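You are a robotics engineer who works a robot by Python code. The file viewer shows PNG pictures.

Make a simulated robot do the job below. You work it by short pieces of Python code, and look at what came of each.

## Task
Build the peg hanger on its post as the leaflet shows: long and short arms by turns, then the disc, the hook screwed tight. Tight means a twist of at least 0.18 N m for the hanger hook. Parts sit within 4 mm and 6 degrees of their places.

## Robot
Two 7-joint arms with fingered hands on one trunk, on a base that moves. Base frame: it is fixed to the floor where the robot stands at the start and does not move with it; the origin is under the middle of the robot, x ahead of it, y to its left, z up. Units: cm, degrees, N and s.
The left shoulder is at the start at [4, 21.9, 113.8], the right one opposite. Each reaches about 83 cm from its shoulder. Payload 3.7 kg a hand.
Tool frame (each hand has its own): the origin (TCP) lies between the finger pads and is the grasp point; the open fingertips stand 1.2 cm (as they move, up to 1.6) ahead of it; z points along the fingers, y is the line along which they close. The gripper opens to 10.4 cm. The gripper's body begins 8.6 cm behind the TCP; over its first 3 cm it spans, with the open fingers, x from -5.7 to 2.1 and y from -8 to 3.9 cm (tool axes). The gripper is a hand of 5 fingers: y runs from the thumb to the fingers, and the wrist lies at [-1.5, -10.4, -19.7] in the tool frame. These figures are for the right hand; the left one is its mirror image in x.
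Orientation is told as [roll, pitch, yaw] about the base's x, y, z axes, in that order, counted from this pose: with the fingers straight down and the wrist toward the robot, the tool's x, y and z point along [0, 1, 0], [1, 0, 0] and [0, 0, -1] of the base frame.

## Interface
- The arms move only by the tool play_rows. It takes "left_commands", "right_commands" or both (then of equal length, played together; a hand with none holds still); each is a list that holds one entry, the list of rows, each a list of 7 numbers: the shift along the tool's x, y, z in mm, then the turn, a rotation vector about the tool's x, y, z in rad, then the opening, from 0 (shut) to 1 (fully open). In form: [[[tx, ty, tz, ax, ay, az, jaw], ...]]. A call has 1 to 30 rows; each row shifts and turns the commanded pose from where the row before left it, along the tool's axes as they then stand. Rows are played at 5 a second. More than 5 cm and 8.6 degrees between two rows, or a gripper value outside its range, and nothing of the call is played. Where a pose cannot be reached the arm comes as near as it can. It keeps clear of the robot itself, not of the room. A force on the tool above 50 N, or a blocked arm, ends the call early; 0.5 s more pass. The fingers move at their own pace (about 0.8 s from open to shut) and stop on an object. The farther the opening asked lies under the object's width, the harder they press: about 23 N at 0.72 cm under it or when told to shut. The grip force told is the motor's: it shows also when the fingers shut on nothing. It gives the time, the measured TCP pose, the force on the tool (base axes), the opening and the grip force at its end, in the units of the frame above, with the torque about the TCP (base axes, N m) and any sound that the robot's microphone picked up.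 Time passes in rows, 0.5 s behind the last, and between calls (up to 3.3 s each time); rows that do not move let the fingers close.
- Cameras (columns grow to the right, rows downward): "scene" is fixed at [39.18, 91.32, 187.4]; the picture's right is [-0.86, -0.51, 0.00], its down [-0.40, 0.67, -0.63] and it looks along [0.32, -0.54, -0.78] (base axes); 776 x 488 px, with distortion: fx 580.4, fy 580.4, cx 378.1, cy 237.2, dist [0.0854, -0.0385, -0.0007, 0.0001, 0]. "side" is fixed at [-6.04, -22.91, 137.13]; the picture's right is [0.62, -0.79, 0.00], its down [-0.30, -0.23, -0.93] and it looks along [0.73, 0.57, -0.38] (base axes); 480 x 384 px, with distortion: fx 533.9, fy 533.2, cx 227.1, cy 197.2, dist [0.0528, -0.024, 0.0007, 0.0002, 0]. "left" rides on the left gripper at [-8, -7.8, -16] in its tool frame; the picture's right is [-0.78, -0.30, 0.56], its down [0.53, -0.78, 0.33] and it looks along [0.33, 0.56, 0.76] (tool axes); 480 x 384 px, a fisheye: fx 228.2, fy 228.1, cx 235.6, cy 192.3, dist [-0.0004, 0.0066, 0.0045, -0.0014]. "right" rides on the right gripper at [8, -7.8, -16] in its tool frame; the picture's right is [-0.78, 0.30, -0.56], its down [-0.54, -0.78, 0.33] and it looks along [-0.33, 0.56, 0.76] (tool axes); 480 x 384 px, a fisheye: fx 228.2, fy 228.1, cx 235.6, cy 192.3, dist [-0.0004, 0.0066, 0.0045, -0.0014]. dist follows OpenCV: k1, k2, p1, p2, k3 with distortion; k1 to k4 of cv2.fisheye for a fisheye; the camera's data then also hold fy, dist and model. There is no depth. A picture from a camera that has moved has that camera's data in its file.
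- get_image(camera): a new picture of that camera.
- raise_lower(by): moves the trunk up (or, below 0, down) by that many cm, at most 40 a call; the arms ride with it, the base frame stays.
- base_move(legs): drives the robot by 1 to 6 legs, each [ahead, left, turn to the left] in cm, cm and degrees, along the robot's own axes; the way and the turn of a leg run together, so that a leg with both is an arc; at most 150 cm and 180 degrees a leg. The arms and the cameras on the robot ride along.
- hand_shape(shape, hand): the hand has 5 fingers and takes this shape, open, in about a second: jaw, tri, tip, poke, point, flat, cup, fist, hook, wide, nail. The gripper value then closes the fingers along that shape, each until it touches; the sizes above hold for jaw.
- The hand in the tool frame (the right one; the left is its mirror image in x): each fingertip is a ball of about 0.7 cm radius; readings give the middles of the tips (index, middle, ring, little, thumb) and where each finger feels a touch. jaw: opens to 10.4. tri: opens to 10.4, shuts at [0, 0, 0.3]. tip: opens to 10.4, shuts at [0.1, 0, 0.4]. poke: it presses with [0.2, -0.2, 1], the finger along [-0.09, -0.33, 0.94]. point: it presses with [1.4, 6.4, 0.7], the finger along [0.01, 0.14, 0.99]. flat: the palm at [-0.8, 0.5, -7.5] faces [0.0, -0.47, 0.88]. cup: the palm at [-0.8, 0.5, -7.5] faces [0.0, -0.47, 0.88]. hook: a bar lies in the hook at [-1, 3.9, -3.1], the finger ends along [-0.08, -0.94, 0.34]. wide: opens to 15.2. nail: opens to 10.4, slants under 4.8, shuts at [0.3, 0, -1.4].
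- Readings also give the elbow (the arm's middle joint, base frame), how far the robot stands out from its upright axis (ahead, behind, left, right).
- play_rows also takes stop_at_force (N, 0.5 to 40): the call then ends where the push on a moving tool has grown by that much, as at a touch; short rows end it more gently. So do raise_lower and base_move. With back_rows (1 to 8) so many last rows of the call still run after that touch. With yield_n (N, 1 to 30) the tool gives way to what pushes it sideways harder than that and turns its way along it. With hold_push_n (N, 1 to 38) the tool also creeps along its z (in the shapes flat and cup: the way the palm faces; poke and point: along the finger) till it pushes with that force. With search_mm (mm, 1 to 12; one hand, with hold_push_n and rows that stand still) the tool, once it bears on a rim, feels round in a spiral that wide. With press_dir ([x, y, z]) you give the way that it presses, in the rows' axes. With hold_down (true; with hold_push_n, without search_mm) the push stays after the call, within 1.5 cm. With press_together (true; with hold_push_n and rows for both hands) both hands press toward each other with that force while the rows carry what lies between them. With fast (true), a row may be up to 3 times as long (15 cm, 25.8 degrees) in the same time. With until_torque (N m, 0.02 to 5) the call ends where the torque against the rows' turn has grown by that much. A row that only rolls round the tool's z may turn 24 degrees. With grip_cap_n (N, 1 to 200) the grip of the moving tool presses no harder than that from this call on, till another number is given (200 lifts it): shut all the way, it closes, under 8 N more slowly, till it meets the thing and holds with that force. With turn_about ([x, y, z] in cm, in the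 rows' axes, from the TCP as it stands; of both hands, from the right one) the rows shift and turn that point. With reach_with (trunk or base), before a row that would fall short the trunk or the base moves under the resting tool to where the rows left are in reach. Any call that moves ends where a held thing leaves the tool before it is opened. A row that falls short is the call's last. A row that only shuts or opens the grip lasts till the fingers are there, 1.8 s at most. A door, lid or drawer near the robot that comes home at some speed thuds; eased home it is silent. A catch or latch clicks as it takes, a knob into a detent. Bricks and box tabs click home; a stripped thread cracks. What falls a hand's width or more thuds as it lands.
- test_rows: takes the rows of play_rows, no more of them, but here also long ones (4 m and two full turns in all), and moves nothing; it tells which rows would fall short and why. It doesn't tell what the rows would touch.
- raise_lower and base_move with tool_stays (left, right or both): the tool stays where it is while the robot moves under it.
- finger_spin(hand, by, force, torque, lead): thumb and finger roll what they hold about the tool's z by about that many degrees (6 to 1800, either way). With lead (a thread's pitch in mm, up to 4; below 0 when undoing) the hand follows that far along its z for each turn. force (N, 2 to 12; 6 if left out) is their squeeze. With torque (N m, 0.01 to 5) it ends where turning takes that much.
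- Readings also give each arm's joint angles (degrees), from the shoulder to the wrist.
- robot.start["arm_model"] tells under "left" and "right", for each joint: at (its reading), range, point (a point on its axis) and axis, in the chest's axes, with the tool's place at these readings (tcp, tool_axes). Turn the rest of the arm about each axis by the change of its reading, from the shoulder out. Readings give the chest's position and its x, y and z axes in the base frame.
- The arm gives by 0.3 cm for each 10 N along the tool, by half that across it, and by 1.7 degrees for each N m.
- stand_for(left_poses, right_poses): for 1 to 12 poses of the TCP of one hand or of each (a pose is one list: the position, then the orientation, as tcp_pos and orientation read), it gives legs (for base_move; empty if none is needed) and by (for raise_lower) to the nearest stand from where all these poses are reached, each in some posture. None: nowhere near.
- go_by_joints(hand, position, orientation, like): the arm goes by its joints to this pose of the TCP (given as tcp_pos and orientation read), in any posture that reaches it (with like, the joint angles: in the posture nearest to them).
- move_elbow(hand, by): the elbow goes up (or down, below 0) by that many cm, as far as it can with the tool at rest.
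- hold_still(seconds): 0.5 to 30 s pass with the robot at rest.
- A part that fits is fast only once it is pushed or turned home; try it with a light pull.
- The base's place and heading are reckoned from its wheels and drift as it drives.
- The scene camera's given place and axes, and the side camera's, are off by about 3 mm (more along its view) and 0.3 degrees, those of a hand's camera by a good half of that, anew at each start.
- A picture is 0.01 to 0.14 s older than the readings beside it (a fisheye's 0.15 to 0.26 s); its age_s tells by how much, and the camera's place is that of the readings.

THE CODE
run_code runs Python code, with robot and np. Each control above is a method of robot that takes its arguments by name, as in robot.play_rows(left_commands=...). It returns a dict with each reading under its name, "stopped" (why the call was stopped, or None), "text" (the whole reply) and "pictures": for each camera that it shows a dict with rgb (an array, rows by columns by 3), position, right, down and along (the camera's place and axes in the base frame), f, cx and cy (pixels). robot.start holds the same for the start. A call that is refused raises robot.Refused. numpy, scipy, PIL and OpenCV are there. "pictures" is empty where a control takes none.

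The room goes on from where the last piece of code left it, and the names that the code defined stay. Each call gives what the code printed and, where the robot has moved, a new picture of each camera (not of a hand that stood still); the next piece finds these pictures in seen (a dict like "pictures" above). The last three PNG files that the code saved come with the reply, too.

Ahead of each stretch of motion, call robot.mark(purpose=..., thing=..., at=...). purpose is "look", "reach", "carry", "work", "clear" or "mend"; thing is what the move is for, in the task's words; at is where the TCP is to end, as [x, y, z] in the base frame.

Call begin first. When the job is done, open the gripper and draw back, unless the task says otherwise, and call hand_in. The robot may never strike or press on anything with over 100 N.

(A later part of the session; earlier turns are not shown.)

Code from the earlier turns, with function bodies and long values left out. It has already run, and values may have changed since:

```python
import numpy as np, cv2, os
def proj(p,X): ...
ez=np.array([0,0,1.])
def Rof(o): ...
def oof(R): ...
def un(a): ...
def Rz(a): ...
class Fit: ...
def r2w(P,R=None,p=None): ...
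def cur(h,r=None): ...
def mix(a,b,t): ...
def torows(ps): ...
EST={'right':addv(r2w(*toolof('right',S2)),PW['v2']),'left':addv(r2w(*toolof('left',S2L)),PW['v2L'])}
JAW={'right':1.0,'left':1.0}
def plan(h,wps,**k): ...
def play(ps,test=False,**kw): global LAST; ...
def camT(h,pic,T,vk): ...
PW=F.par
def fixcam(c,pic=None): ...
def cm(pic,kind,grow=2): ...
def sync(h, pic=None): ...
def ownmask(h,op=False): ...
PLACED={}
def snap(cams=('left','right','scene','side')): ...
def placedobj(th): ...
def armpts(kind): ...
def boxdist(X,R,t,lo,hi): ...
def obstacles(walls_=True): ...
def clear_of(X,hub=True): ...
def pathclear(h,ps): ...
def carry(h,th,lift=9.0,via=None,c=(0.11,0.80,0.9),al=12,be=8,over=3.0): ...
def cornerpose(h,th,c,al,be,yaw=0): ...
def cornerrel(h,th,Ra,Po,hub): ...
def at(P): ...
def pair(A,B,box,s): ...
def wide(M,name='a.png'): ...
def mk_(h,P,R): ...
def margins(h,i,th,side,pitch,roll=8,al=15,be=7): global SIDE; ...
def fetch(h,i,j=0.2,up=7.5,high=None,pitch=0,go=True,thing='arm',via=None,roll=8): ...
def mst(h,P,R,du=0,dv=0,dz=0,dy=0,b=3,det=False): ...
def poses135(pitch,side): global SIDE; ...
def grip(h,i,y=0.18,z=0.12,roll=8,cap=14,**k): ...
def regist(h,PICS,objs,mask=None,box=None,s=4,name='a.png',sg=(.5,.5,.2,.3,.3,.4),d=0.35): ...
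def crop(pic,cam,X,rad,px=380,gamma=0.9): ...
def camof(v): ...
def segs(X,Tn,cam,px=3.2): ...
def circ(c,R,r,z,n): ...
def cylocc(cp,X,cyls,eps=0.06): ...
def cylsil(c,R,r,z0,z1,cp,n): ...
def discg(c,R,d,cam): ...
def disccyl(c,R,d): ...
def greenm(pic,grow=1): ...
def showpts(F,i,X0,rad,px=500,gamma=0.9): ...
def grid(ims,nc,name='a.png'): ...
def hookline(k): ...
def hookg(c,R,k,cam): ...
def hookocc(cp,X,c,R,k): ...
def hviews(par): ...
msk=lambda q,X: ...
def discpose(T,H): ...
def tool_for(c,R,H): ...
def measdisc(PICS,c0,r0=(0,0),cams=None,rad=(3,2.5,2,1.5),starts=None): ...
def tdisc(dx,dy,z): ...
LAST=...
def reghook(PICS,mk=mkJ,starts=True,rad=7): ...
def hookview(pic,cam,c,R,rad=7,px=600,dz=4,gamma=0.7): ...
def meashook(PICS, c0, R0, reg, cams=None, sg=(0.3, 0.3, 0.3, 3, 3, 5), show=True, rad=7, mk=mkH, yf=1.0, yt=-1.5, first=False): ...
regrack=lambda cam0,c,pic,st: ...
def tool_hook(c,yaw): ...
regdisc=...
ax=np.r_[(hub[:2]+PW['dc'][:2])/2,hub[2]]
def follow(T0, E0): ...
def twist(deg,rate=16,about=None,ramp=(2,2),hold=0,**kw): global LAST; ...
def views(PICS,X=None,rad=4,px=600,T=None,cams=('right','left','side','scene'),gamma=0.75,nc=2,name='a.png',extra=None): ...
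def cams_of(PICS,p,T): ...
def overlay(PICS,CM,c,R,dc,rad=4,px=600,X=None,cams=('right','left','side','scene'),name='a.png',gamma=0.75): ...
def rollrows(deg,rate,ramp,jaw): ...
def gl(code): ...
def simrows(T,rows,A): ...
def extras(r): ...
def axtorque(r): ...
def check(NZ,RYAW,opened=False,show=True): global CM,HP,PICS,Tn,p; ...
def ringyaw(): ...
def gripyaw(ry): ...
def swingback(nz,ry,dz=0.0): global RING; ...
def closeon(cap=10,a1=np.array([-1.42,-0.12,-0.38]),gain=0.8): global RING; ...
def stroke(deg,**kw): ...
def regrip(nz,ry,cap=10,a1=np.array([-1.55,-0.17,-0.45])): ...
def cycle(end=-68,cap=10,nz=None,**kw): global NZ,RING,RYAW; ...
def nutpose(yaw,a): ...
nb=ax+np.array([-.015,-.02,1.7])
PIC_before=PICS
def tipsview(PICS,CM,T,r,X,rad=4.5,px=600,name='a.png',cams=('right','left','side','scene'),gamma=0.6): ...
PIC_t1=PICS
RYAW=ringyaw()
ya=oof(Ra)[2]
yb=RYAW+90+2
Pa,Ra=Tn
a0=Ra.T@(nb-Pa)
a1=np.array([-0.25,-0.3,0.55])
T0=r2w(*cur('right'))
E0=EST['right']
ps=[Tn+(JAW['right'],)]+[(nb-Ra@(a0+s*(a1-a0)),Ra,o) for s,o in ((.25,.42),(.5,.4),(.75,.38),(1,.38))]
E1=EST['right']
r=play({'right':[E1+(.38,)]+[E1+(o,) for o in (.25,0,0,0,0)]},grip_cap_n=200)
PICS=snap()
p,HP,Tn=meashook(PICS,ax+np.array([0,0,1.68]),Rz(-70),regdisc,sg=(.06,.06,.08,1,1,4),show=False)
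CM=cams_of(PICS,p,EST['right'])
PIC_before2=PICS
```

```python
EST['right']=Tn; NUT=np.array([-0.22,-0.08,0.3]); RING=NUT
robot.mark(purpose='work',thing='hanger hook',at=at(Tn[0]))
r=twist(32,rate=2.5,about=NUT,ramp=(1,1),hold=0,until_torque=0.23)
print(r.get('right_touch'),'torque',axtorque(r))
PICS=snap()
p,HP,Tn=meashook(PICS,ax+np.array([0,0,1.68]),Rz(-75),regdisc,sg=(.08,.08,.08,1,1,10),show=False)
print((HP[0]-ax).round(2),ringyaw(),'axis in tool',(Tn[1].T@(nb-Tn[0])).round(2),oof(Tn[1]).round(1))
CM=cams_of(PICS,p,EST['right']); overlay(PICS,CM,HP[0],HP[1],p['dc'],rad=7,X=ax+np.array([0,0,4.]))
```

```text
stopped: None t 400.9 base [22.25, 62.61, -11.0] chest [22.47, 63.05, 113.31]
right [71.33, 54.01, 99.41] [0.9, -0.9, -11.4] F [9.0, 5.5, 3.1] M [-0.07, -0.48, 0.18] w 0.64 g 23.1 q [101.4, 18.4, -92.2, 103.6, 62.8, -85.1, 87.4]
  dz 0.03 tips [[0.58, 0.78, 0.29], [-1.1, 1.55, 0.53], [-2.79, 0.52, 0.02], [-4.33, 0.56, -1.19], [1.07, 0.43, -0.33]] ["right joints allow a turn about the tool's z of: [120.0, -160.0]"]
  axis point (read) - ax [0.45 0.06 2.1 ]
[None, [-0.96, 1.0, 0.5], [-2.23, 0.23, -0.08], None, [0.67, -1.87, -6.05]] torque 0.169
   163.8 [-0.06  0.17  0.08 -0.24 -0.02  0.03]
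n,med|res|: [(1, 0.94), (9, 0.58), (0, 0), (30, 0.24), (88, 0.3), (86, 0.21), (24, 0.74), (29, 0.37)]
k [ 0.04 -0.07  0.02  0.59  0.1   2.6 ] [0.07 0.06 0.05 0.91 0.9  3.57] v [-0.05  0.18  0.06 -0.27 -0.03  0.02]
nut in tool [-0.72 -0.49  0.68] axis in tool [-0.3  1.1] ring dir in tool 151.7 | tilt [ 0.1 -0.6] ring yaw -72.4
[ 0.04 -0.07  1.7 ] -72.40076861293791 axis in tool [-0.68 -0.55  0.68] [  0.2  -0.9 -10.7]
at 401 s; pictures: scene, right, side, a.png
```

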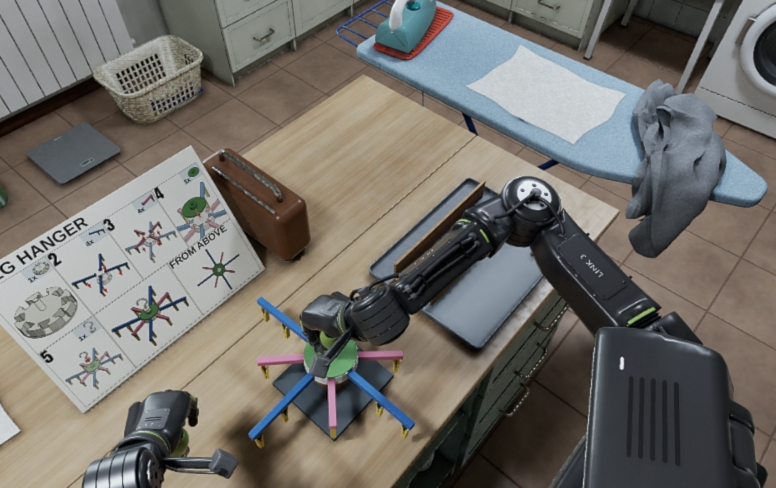

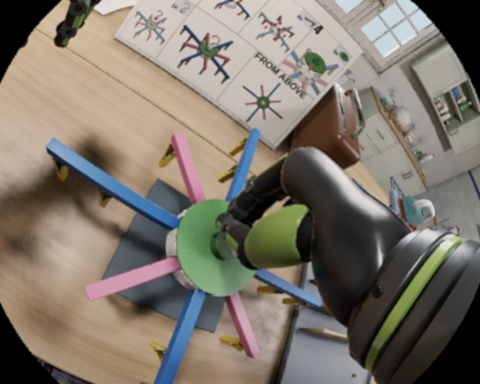

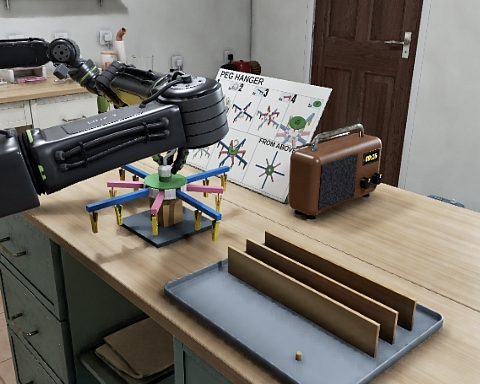

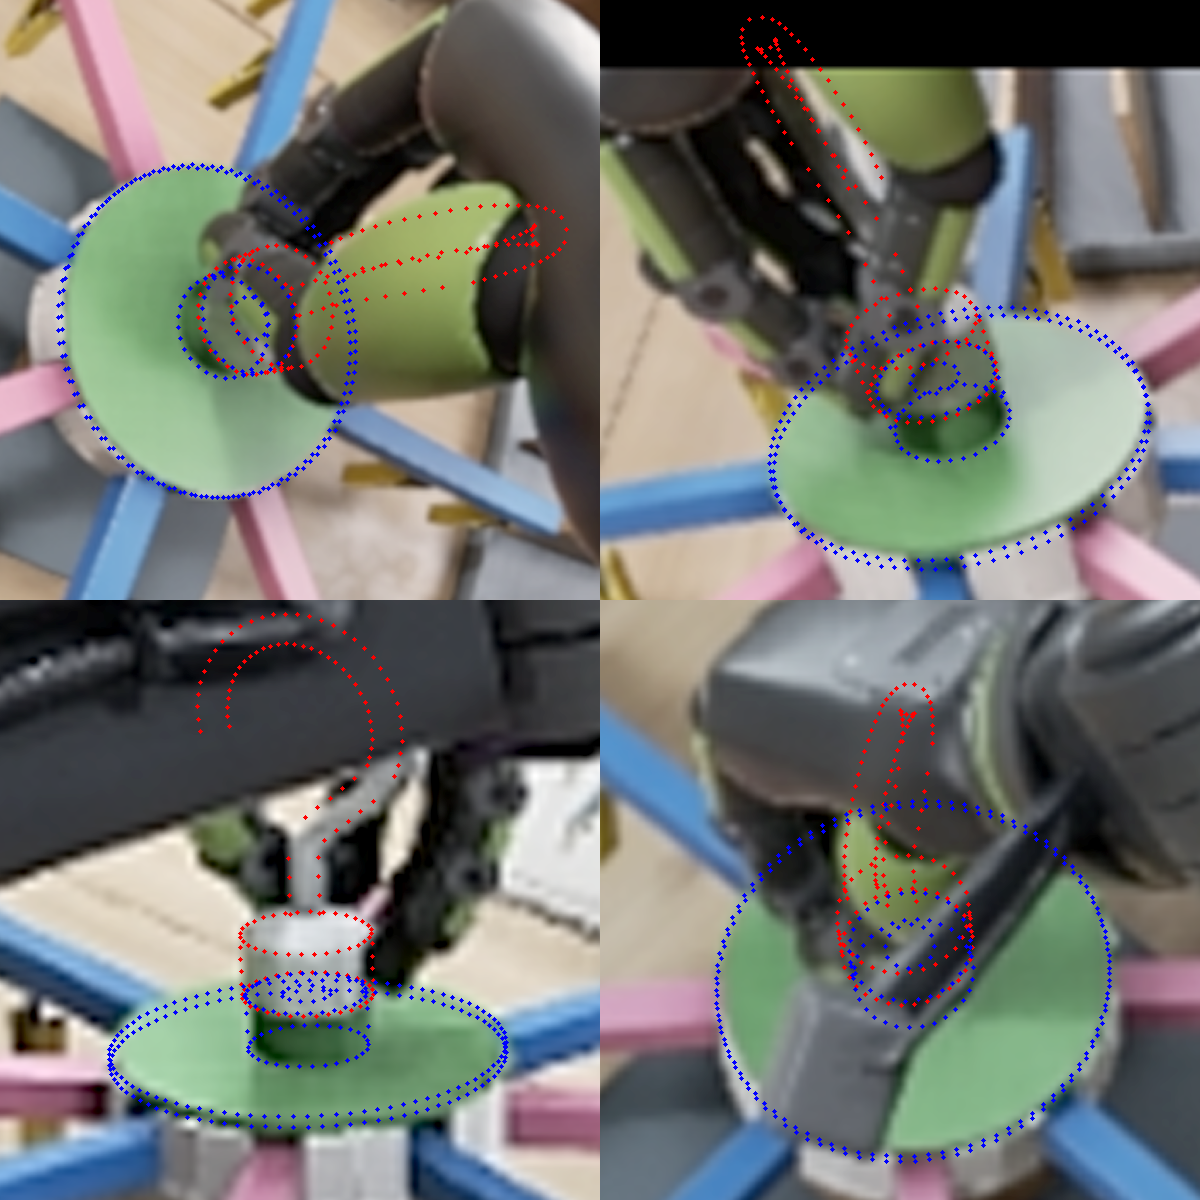

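```python
EST['right']=Tn; T0=r2w(*cur('right')); E0=EST['right']
robot.mark(purpose='mend',thing='hanger hook',at=at(Tn[0]))
r=play({'right':[E0+(0.,)]+[E0+(o,) for o in (.2,.4,.52,.52)]}); follow(T0,E0)
print(r['right_fingertips'],r.get('right_touch'))
PICS=snap()
p,HP,Tn=meashook(PICS,ax+np.array([0,0,1.68]),Rz(-70),regdisc,sg=(.08,.08,.08,1,1,10),yf=2.5,yt=-2.6,show=False)
print((HP[0]-ax).round(2),ringyaw(),'axis in tool',(Tn[1].T@(nb-Tn[0])).round(2),oof(Tn[1]).round(1),(p['dc']-ax).round(2))
CM=cams_of(PICS,p,EST['right']); overlay(PICS,CM,HP[0],HP[1],p['dc'],rad=7,X=ax+np.array([0,0,3.]))
```

```text
stopped: None t 404.2 base [22.24, 62.61, -11.0] chest [22.29, 62.76, 113.33]
right [71.54, 54.24, 99.55] [1.0, -2.4, -10.8] F [-4.5, -1.2, 0.6] M [-0.01, 0.06, 0.06] w 2.19 g 0.0 q [101.2, 18.1, -92.5, 103.8, 61.2, -84.6, 87.6]
  est-read [-0.13  0.06 -0.15] [-0.47  1.64 -0.24]
   ["right hand out of reach, approached as far as the arm can: row 1 (row 1: the arm can't take that pose from this posture; short by 0.0 cm and 3.0 degrees)", "right joints allow a turn about the tool's z of: [120.0, -170.0]"]
[[0.56, 1.76, 0.4], [-1.15, 1.78, 0.38], [-2.7, 1.87, -0.01], [-4.21, 2.04, -1.21], [0.01, -2.21, 0.28]] [None, [-0.99, 1.13, 0.33], None, None, [-0.13, -1.63, 0.36]]
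   135.0 [-0.11 -0.22 -0.07  0.13 -0.26  0.02]
n,med|res|: [(45, 0.19), (17, 0.19), (1, 0.81), (32, 0.24), (81, 0.16), (80, 0.24), (12, 0.53), (37, 0.36)]
k [ 0.19 -0.    0.09  0.03  1.12 10.14] [0.04 0.04 0.03 0.74 0.59 1.76] v [-0.12 -0.22 -0.06  0.13 -0.26  0.02]
nut in tool [-0.65 -0.47  0.68] axis in tool [0.8 3.7] ring dir in tool 139.9 | tilt [1.1 0.1] ring yaw -59.9
[ 0.19 -0.    1.77] -59.86843157430283 axis in tool [-0.71 -0.67  0.74] [  0.5  -2.6 -10.1] [0.03 0.03 0.17]
at 404 s; pictures: scene, right, side, a.png
```

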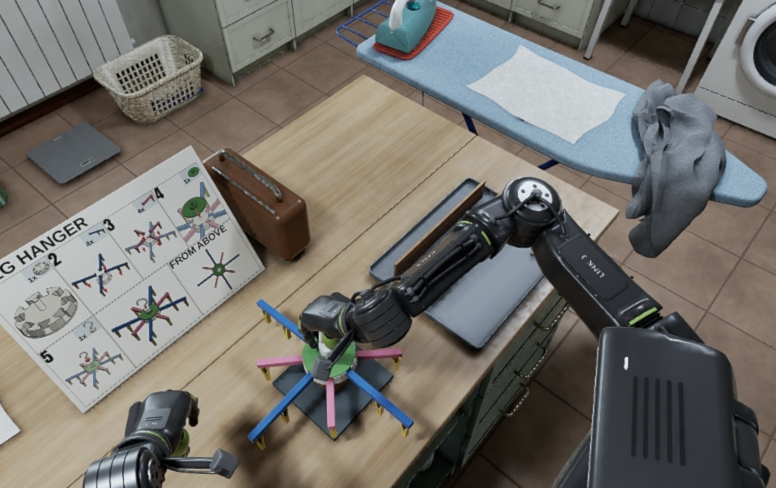

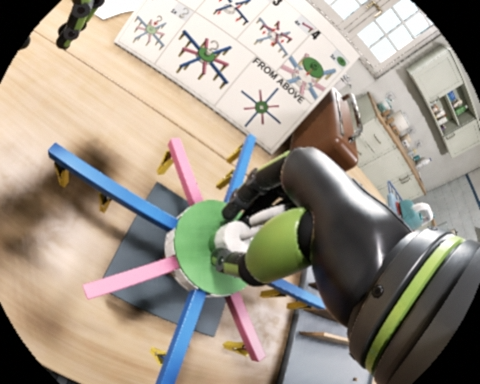

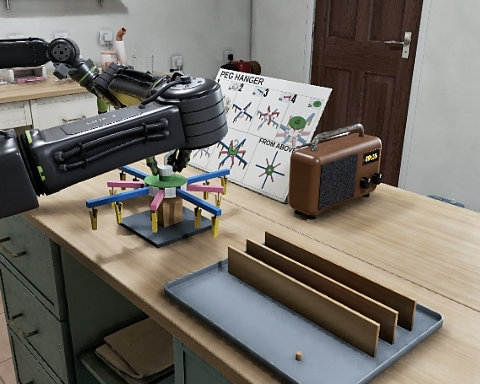

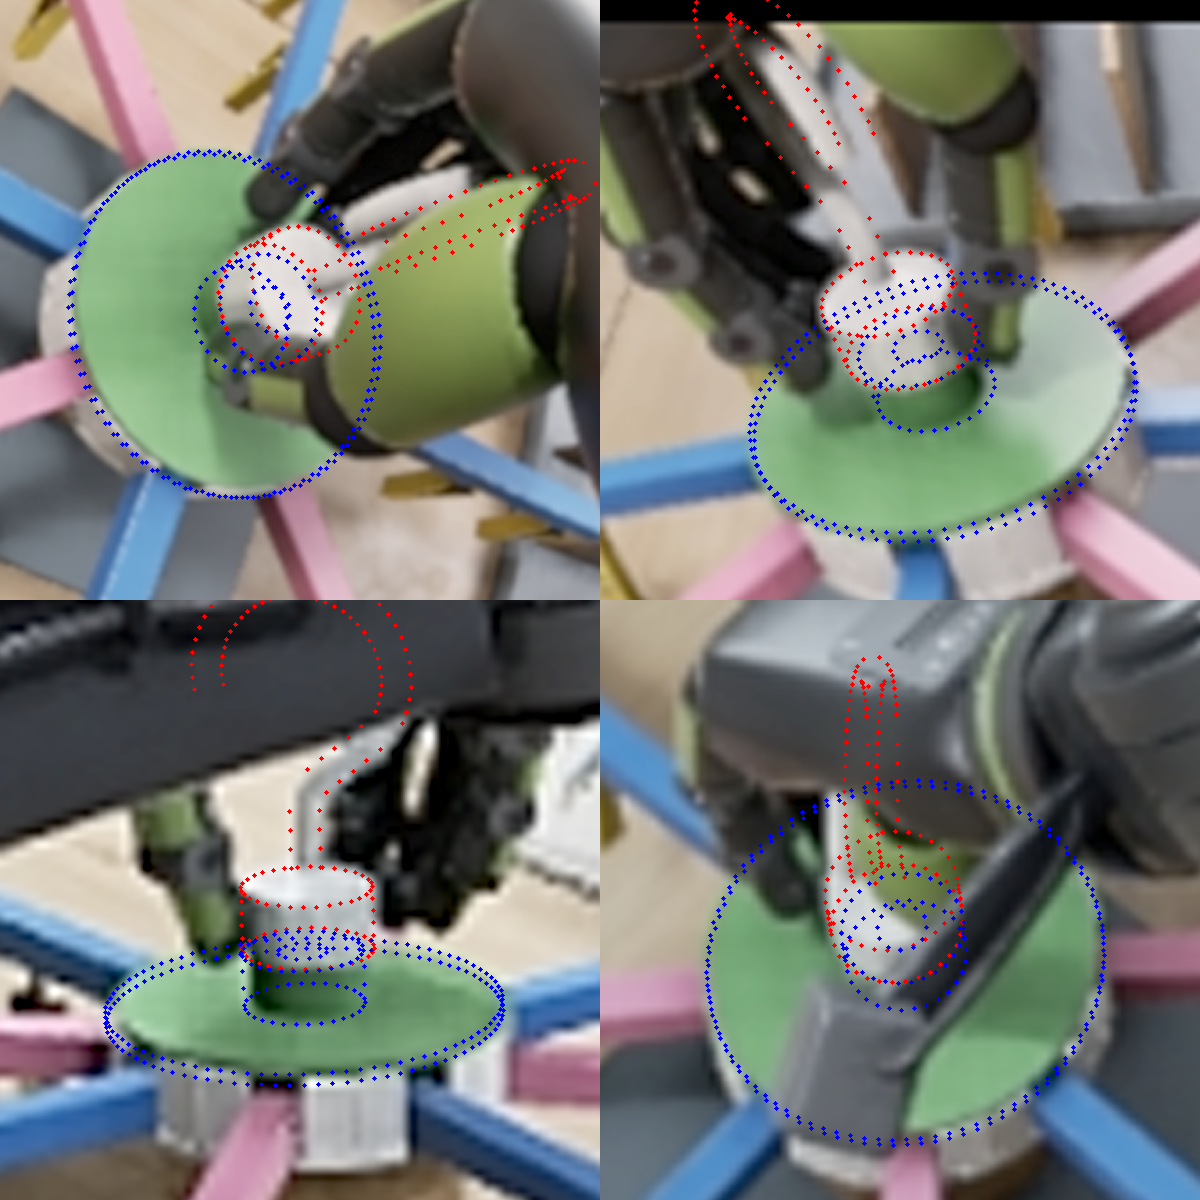

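```python
print(robot.start['arm_model']['right']['range']); print(LAST['text'])
EST['right']=Tn; JAW['right']=0.2
for rows_ in ([[0,0,0,0,0,0,.5]]*2, [[0,0,0,0,0,-0.03,.4],[0,0,0,0,0,-0.06,.5]], [[0,0,-2,0,0,-0.03,.4],[0,0,-5,0,0,-0.08,.5]]):
    print(robot.test_rows(right_commands=[rows_])['text'].split('\n')[0])
```

```text
[[-66.0, 170.0], [-23.0, 147.0], [-147.0, 147.0], [2.0, 144.0], [-164.0, 164.0], [-115.0, 115.0], [-172.0, 172.0]]
clock: 404.2
left_tcp_pos: [80.14, 77.27, 102.14]
left_orientation: [3.1, -5.5, -54.8]
left_contact_force: [-0.4, -0.4, -0.1]
left_mean force: [0.17, 0.0, 0.1]
left_ft_torque: [-0.01, 0.0, 0.01]
left_grip_width: 2.56
left_grasp_force: 0.0
left_shape: tri
left_fingertips: [[-0.74, 1.88, 0.4], [0.9, 1.99, 0.43], [2.46, -0.72, -5.58], [3.58, -0.9, -6.1], [0.03, -2.12, 0.3]]
left_joint angles: [111.4, 61.4, -104.8, 96.5, 105.5, -50.6, -12.1]
left_elbow: [51.03, 106.74, 119.07]
right_tcp_pos: [71.54, 54.24, 99.55]
right_orientation: [1.0, -2.4, -10.8]
right_contact_force: [-4.5, -1.2, 0.6]
right_mean force: [-0.14, 0.82, 0.24]
right_ft_torque: [-0.01, 0.06, 0.06]
right_grip_width: 2.19
right_grasp_force: 0.0
right_shape: jaw
right_fingertips: [[0.56, 1.76, 0.4], [-1.15, 1.78, 0.38], [-2.7, 1.87, -0.01], [-4.21, 2.04, -1.21], [0.01, -2.21, 0.28]]
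right_touch: [-, [-0.99, 1.13, 0.33], -, -, [-0.13, -1.63, 0.36]]
right_joint angles: [101.2, 18.1, -92.5, 103.8, 61.2, -84.6, 87.6]
right_elbow: [49.83, 26.77, 119.26]
right hand out of reach, approached as far as the arm can: row 1 (row 1: the arm can't take that pose from this posture; short by 0.0 cm and 3.0 degrees)
right joints allow a turn about the tool's z of: [120.0, -170.0]
trunk travel left (down, up): [-37.1, 10.0]
robot x, y, heading: [22.24, 62.61, -11.0]
stands out: [59.1, 36.2, 56.0, 35.2]
chest position: [22.29, 62.76, 113.33]
chest axes: [[0.9808, -0.1949, -0.0015], [0.1949, 0.9808, -0.001], [0.0017, 0.0007, 1.0]]
every row is in reach
every row is in reach
every row is in reach
at 404 s; pictures: scene, side
```

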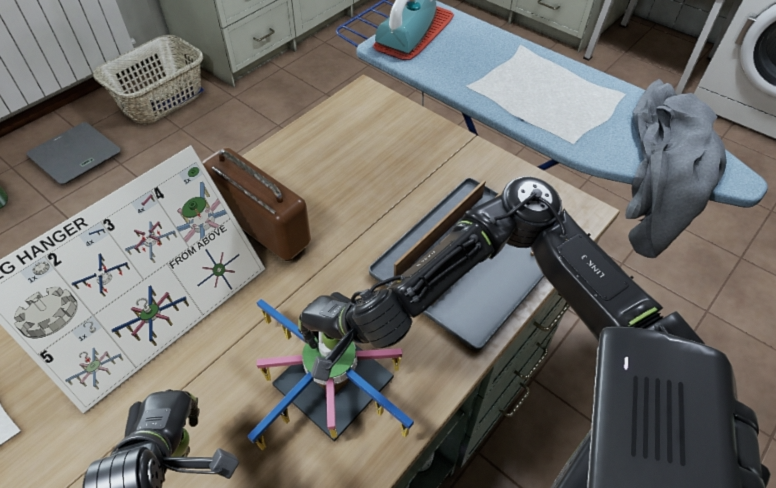

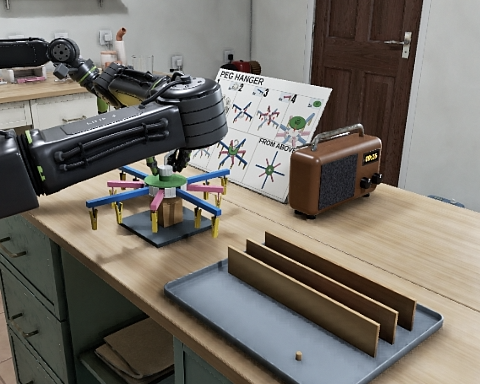

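```python
Pa,Ra=Tn; ya=oof(Ra)[2]; a0=Ra.T@(nb-Pa); yb=-67+90
print(a0,oof(Ra))
wps=[(Pa,Ra,0.45,0.1),
     nutpose(ya+10,[-0.5,-0.4,1.6])+(0.58,0.5),
     nutpose(yb-4,[-0.5,-0.25,3.8])+(0.55,1.0),
     nutpose(yb,[-1.15,-0.15,6.4])+(0.42,0.8),
     nutpose(yb,[-1.3,-0.12,8.76-1.35])+(0.3,)]
ps=plan('right',wps,v=1.6,w=6,ramp=1.5); ps.append(ps[-1])
for q in ps: print((q[1].T@(nb-q[0])).round(2),oof(q[1]).round(1),round(q[2],2))
play({'right':ps},test=True)
```

```text
[-0.70974857 -0.67388662  0.73954776] [  0.49920234  -2.60844145 -10.06839758]
[-0.71 -0.67  0.74] [  0.5  -2.6 -10.1] 0.2
[-0.71 -0.67  0.74] [  0.5  -2.6 -10.1] 0.28
[-0.66 -0.63  0.9 ] [ 0.4 -2.1 -8.3] 0.47
[-0.55 -0.5   1.36] [ 0.1 -0.8 -3. ] 0.54
[-0.49 -0.39  1.89] [ 0.  -0.1  2.4] 0.57
[-0.48 -0.33  2.51] [0.  0.  7.8] 0.57
[-0.49 -0.29  3.16] [ 0.   0.  13.2] 0.56
[-0.6  -0.23  4.11] [ 0.   0.  18.7] 0.53
[-0.93 -0.17  5.52] [ 0.   0.  21.6] 0.46
[-1.23 -0.13  6.93] [ 0.  0. 23.] 0.36
[-1.3  -0.12  7.41] [ 0.  0. 23.] 0.3
[-1.3  -0.12  7.41] [ 0.  0. 23.] 0.3
11 rows; every row is in reach
at 404 s; pictures: scene, side
```

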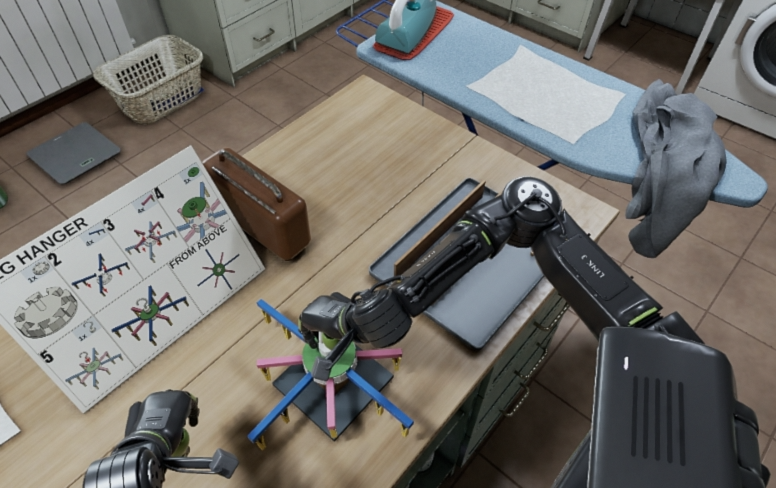

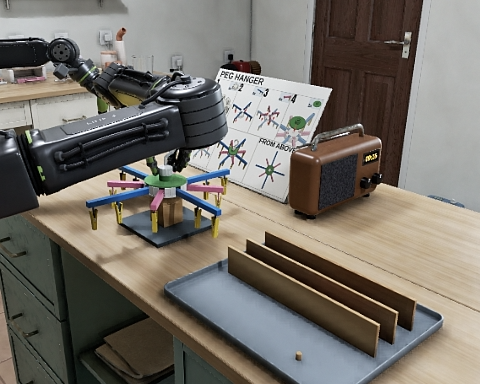

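```python
ps=ps[:1]+[ps[0][:2]+(0.42,)]+ps[2:]
robot.mark(purpose='mend',thing='hanger hook',at=at(ps[-1][0]))
T0=r2w(*cur('right')); E0=EST['right']
r=play({'right':ps},stop_at_force=8); follow(T0,E0); sync('right')
print(r['right_fingertips'],r.get('right_touch'),r['right_elbow'])
PICS=snap()
p,HP,Tn=meashook(PICS,ax+np.array([0,0,1.68]),Rz(-67),regdisc,sg=(.08,.08,.08,1,1,10),mk=ownmask('right',False),yf=1.4,yt=-1.5,show=False,first=True)
print((HP[0]-ax).round(2),ringyaw(),'ring top in tool',(Tn[1].T@(HP[0]+8.76*HP[1][:,2]-Tn[0])).round(2),oof(Tn[1]).round(1),(p['dc']-ax).round(2))
CM=cams_of(PICS,p,EST['right']); overlay(PICS,CM,HP[0],HP[1],p['dc'],rad=8,X=ax+np.array([0,0,4.]))
```

```text
stopped: None t 408.8 base [22.25, 62.61, -11.0] chest [22.47, 62.89, 113.57]
right [69.75, 54.54, 105.84] [0.3, -0.6, 22.5] F [-0.5, -0.8, 1.1] M [-0.03, 0.03, 0.03] w 2.81 g 0.1 q [103.6, 26.2, -84.1, 103.1, 77.9, -71.7, 47.3]
  est-read [0.61 0.45 0.27] [-0.51  0.44  0.16]
   ["right joints allow a turn about the tool's z of: [140.0, -120.0]"]
[[0.59, 2.26, 0.38], [-1.17, 2.39, 0.4], [-2.7, 2.3, 0.19], [-4.26, 2.51, -1.16], [-0.03, -2.28, 0.23]] None [47.11, 22.95, 120.61]
   190.8 [ 0.16  0.02 -0.03 -0.08 -0.06  0.12]
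   191.3 [ 0.19  0.   -0.05 -0.06 -0.03  0.11]
   190.8 [ 0.16  0.01 -0.04 -0.07 -0.07  0.11]
   191.1 [ 0.16  0.01 -0.04 -0.07 -0.07  0.11]
   190.8 [ 0.16  0.02 -0.03 -0.08 -0.06  0.12]
n,med|res|: [(64, 0.15), (22, 0.16), (35, 0.19), (42, 0.27), (90, 0.2), (106, 0.3), (40, 0.2), (27, 0.29)]
k [ 0.01 -0.02  0.02 -0.27  0.02 -3.67] [0.03 0.03 0.03 0.61 0.44 1.33] v [ 0.12  0.   -0.09 -0.04 -0.22  0.1 ]
nut in tool [-1.17  0.42  6.98] axis in tool [0.3 1. ] ring dir in tool -176.3 | tilt [0.  0.3] ring yaw -70.7
[ 0.01 -0.02  1.7 ] -70.67376251008034 ring top in tool [-1.13  0.57 -1.78] [ 0.  -0.9 23.1] [0.01 0.   0.14]
at 409 s; pictures: scene, right, side, a.png
```

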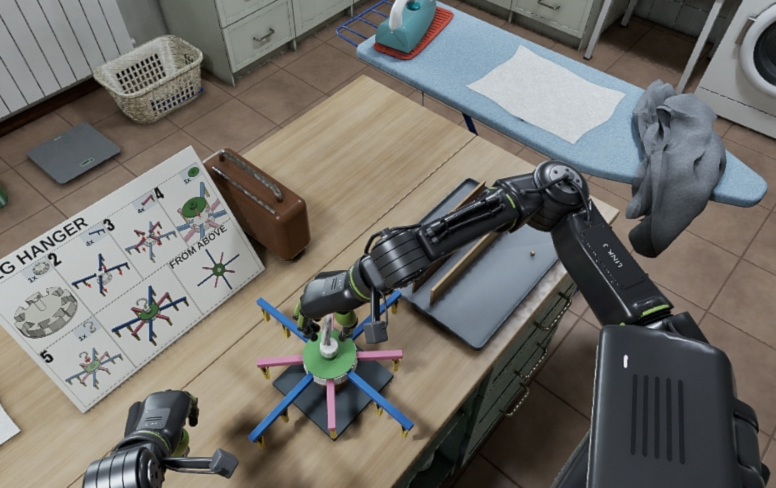

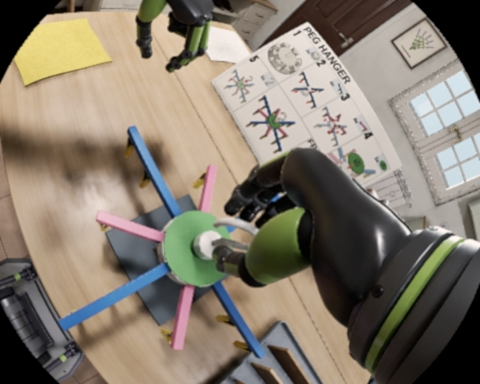

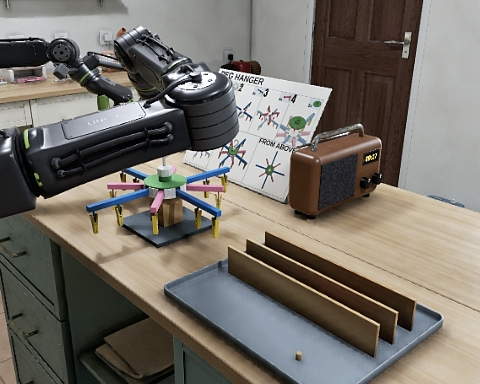

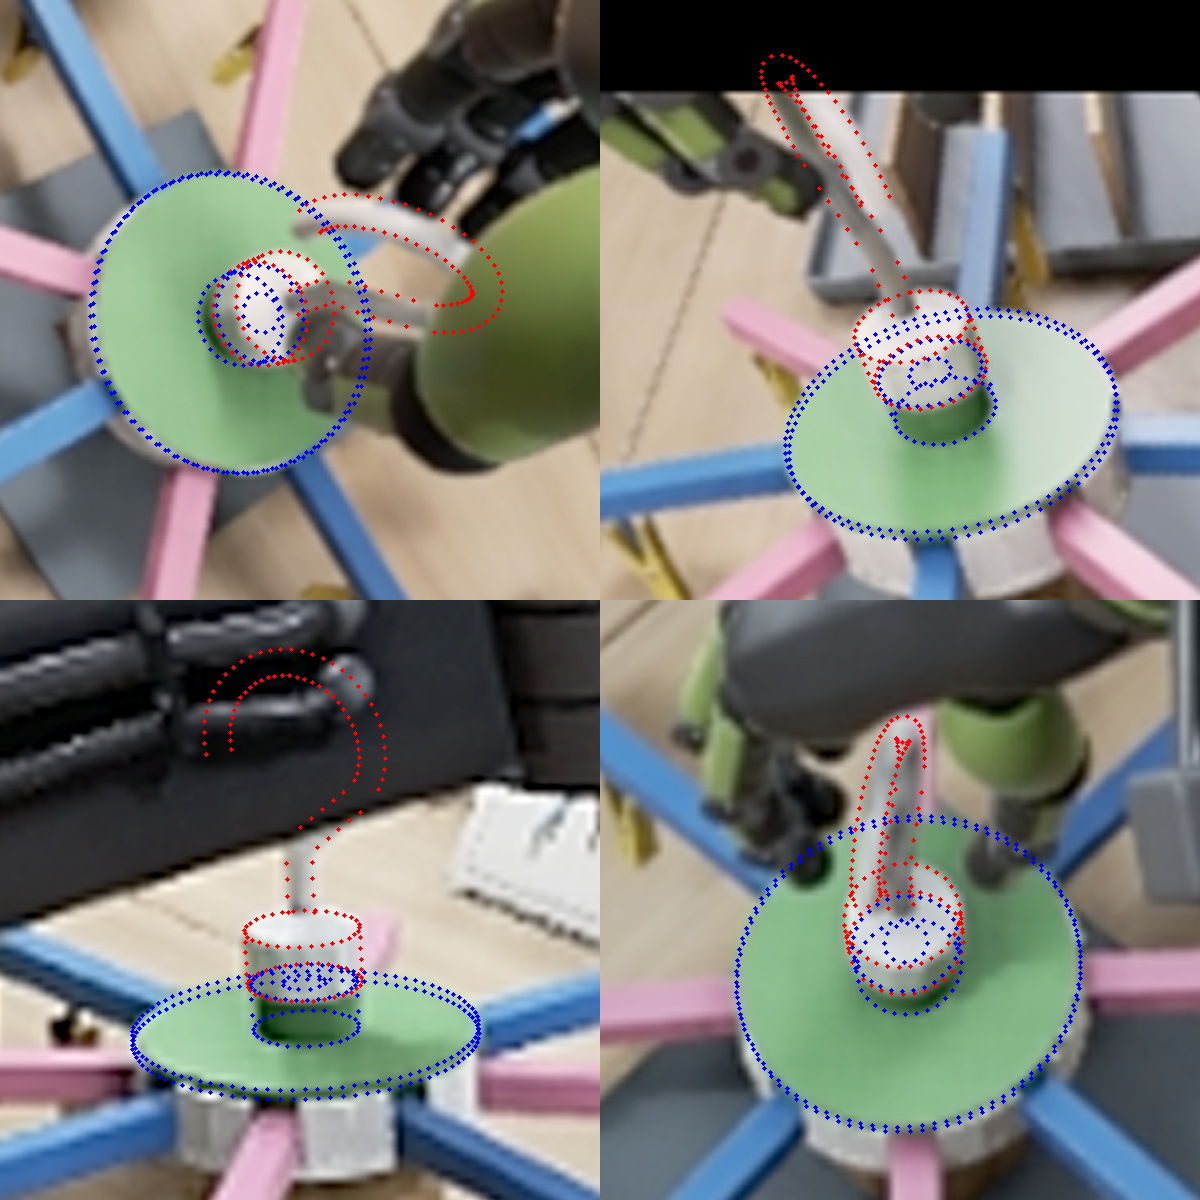

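```python
def hubfit(PICS,cams=('scene','left','side'),show=False):
    par=dict(PW); par['vo']=np.zeros(6); vv=[]
    for c in cams:
        pic=PICS[c]; cf=camT('left',pic,EST['left'],'vo') if c=='left' else fixcam(c,pic)
        col=(lambda a,b:(lambda q,X:(a(q,X)|b(q,X))&(np.linalg.norm(X[:,:2]-ax[:2],axis=1)>6)))(cm(pic,0,2),cm(pic,1,2))
        vv.append((pic,cf,[placedobj(t) for t in PLACED],col))
    F=Fit(par,{'hub':[.15,.15,.1,4.],'vo':[.05]*6},vv); q=F.solve((4,3,2,1.5),verbose=False)
    if show: grid([showpts(F,i,ax,20,700,0.8) for i in range(len(cams))],2,'b.png')
    return q['hub']
for n_,P_ in (('before nut try 1',PIC_before),('after try 1',PIC_t1),('before try 2',PIC_before2),('now',PICS)):
    hb=hubfit(P_,cams=('scene','left'),show=n_=='now'); print(n_,(hb[:3]-ax).round(2),hb[3].round(1))
```

```text
before nut try 1 [ 0.03 -0.1   0.08] -11.5
after try 1 [ 0.   -0.1   0.16] -12.5
before try 2 [ 0.15 -0.11  0.09] -11.0
now [-0.06  0.06  0.07] -10.4
at 409 s; pictures: b.png
```

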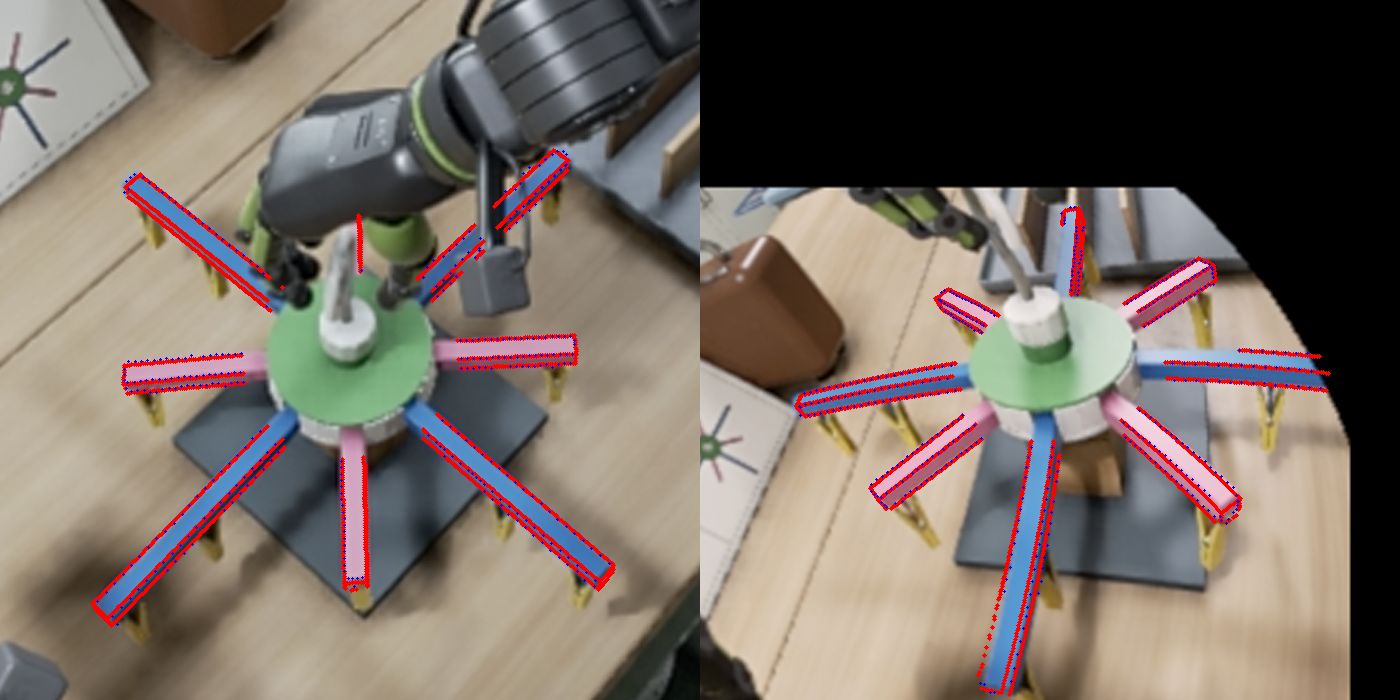

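```python
g=robot.get_image(camera='right'); print(list(g.keys()))
EST['right']=Tn; Pa,Ra=Tn; topw=ax+np.array([0,0,1.69+8.76]); a0=Ra.T@(topw-Pa); a1=np.array([-1.32,-0.03,-1.38])
Rb=mix(Tn+(0,),(Pa,Rof([0,0,oof(Ra)[2]]),0),0.8)[1]; Rb=Rz(-1.5)@Rb
A_=Tn+(0.3,); B_=(topw-Rb@a1,Rb,0.3)
ps=[A_]+[mix(A_,B_,s)[:2]+(o,) for s,o in ((.4,.28),(.85,.24),(1,.2),(1,.2))]
print(robot.test_rows(right_commands=[torows(ps)+rollrows(35,3,(1,1),0)])['text'].split('\n')[0])
robot.mark(purpose='reach',thing='hanger hook',at=at(B_[0]))
r=play({'right':ps})
PICS=snap()
p,HP,Tn=meashook(PICS,ax+np.array([0,0,1.69]),Rz(-70.7),regdisc,sg=(.05,.05,.05,.7,.7,3),mk=ownmask('right',False),yf=0.9,yt=-1.0,show=False)
print((HP[0]-ax).round(2),ringyaw(),'ring top in tool',(Tn[1].T@(HP[0]+8.76*HP[1][:,2]-Tn[0])).round(2),oof(Tn[1]).round(1),(p['dc']-ax).round(2))
CM=cams_of(PICS,p,EST['right']); r.setdefault('right_touch',[]); tipsview(PICS,CM,Tn,r,ax+np.array([0,0,9.]),rad=5)
```

```text
['stopped', 'text', 'taken', 'pictures']
every row is in reach
stopped: None t 410.8 base [22.25, 62.61, -11.0] chest [22.47, 62.9, 113.57]
right [70.26, 54.88, 106.24] [0.5, 0.3, 20.7] F [0.1, -0.8, -0.3] M [0.01, 0.01, 0.02] w 2.19 g 0.0 q [104.2, 24.6, -84.1, 100.8, 78.5, -73.1, 48.3]
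  est-read [ 0.06  0.12 -0.17] [-0.29 -0.62  0.52]
   ["right joints allow a turn about the tool's z of: [130.0, -120.0]"]
   191.4 [-0.04  0.01  0.07 -0.06  0.05 -0.  ]
n,med|res|: [(67, 0.16), (37, 0.23), (25, 0.16), (48, 0.26), (88, 0.19), (101, 0.22), (38, 0.12), (34, 0.25)]
k [ 0.01 -0.01  0.    0.31 -0.06  0.47] [0.02 0.03 0.03 0.45 0.35 1.2 ] v [-0.06 -0.    0.08 -0.05  0.   -0.02]
nut in tool [-1.34  0.01  7.46] axis in tool [-0.3 -0. ] ring dir in tool -178.2 | tilt [-0.1 -0.3] ring yaw -70.2
[ 0.01 -0.01  1.69] -70.23055363052423 ring top in tool [-1.39  0.01 -1.3 ] [-0.  -0.2 21.5] [0.01 0.01 0.14]
at 411 s; pictures: scene, right, side, a.png
```

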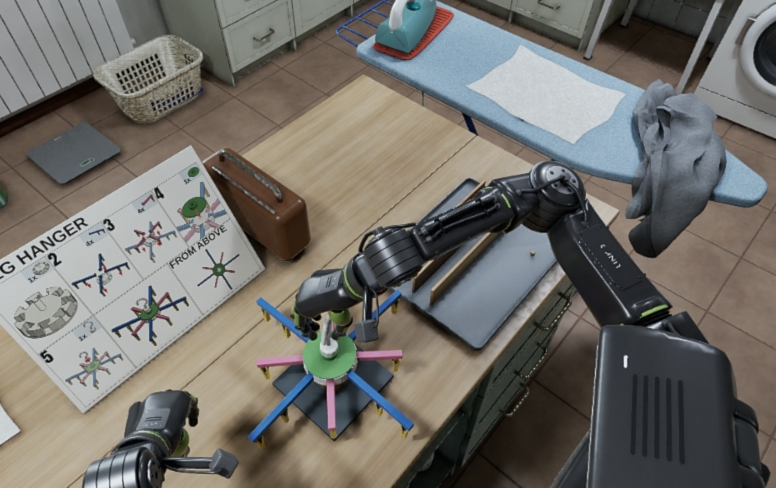

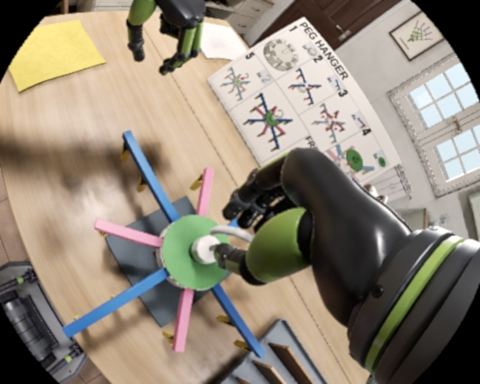

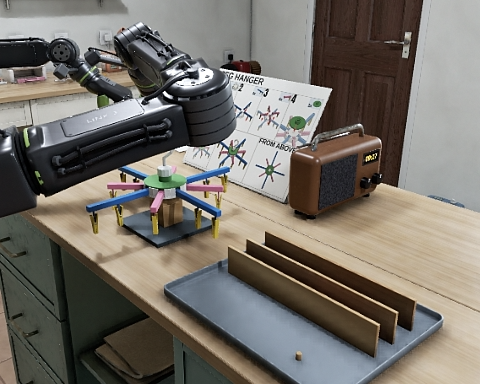

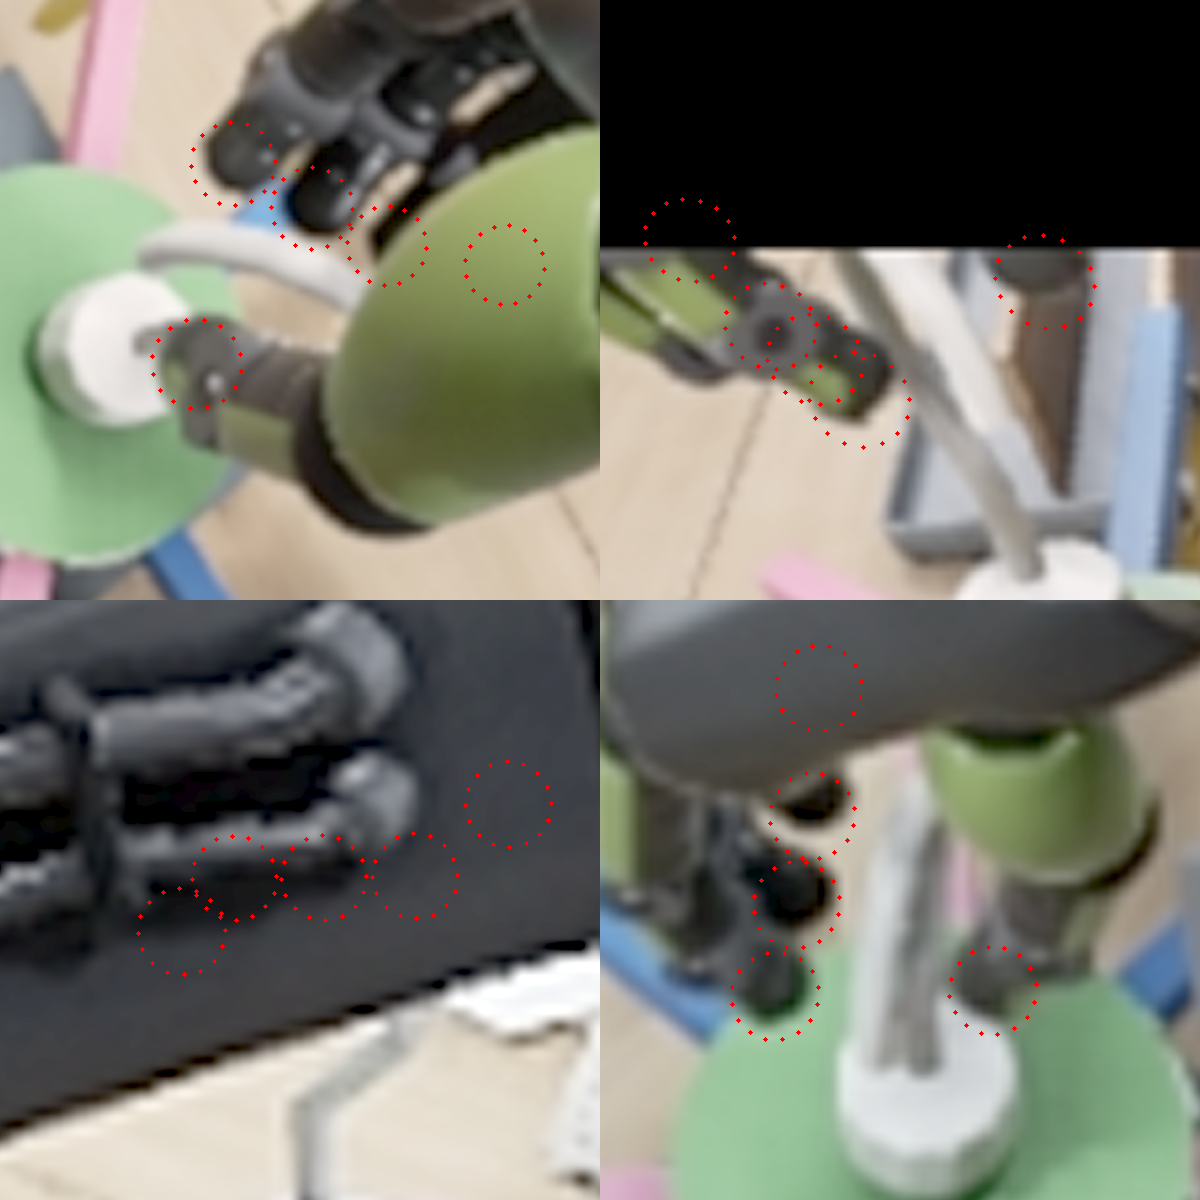

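```python
EST['right']=Tn; RING=np.array([-1.37,-0.05,-0.5]); E1=Tn
r=play({'right':[E1+(.2,)]+[E1+(o,) for o in (.1,0,0,0,0,0)]},grip_cap_n=14)
print(r['right_fingertips'],r.get('right_touch'),axtorque(r)); print([l for l in r['text'].split('\n') if 'mean' in l])
PICS=snap()
p,HP,Tn=meashook(PICS,ax+np.array([0,0,1.69]),Rz(-70.7),regdisc,sg=(.08,.08,.05,1.2,1.2,3),mk=ownmask('right',False),yf=0.3,yt=-.6,show=False)
print((HP[0]-ax).round(2),ringyaw(),'ring top in tool',(Tn[1].T@(HP[0]+8.76*HP[1][:,2]-Tn[0])).round(2),oof(Tn[1]).round(1),(p['dc']-ax).round(2))
CM=cams_of(PICS,p,EST['right']); r.setdefault('right_touch',[]); tipsview(PICS,CM,Tn,r,ax+np.array([0,0,8.]),rad=6)
```

```text
stopped: None t 412.7 base [22.25, 62.61, -11.0] chest [22.49, 62.91, 113.57]
right [70.39, 54.85, 106.31] [0.6, 0.2, 20.8] F [1.2, 0.2, -0.3] M [0.03, -0.06, 0.07] w 0.28 g 14.0 q [104.1, 24.6, -84.0, 100.9, 78.5, -73.0, 48.3]
  est-read [-0.13  0.15 -0.15] [-0.46 -0.56  0.4 ]
   ["right joints allow a turn about the tool's z of: [130.0, -120.0]"]
[[0.68, 0.95, 0.42], [-1.07, 0.51, 0.26], [-2.75, 0.78, 0.09], [-4.32, 0.53, -1.26], [0.08, -0.83, 0.14]] [[0.42, 0.43, 0.39], [-0.83, 0.23, -0.37], [-2.77, 0.25, -0.03], None, [0.13, -0.37, 0.08]] 0.053
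['left_mean force: [-0.28, -0.16, -0.18]', 'right_mean force: [0.22, 0.07, 0.2]']
   180.3 [ 0.01  0.06 -0.06 -0.04  0.1   0.09]
n,med|res|: [(64, 0.19), (25, 0.17), (28, 0.31), (46, 0.33), (93, 0.17), (100, 0.17), (41, 0.28), (35, 0.29)]
k [-0.   -0.   -0.    0.58 -0.31 -1.21] [0.03 0.04 0.03 0.6  0.38 1.32] v [ 0.03  0.07 -0.03 -0.09  0.17  0.04]
nut in tool [-1.39 -0.04  7.44] axis in tool [-0.5 -0.5] ring dir in tool -176.5 | tilt [-0.3 -0.6] ring yaw -71.9
[-0.   -0.    1.69] -71.91065962314013 ring top in tool [-1.46 -0.12 -1.32] [-0.1  0.  21.6] [-0.    0.    0.14]
at 413 s; pictures: scene, right, side, a.png
```

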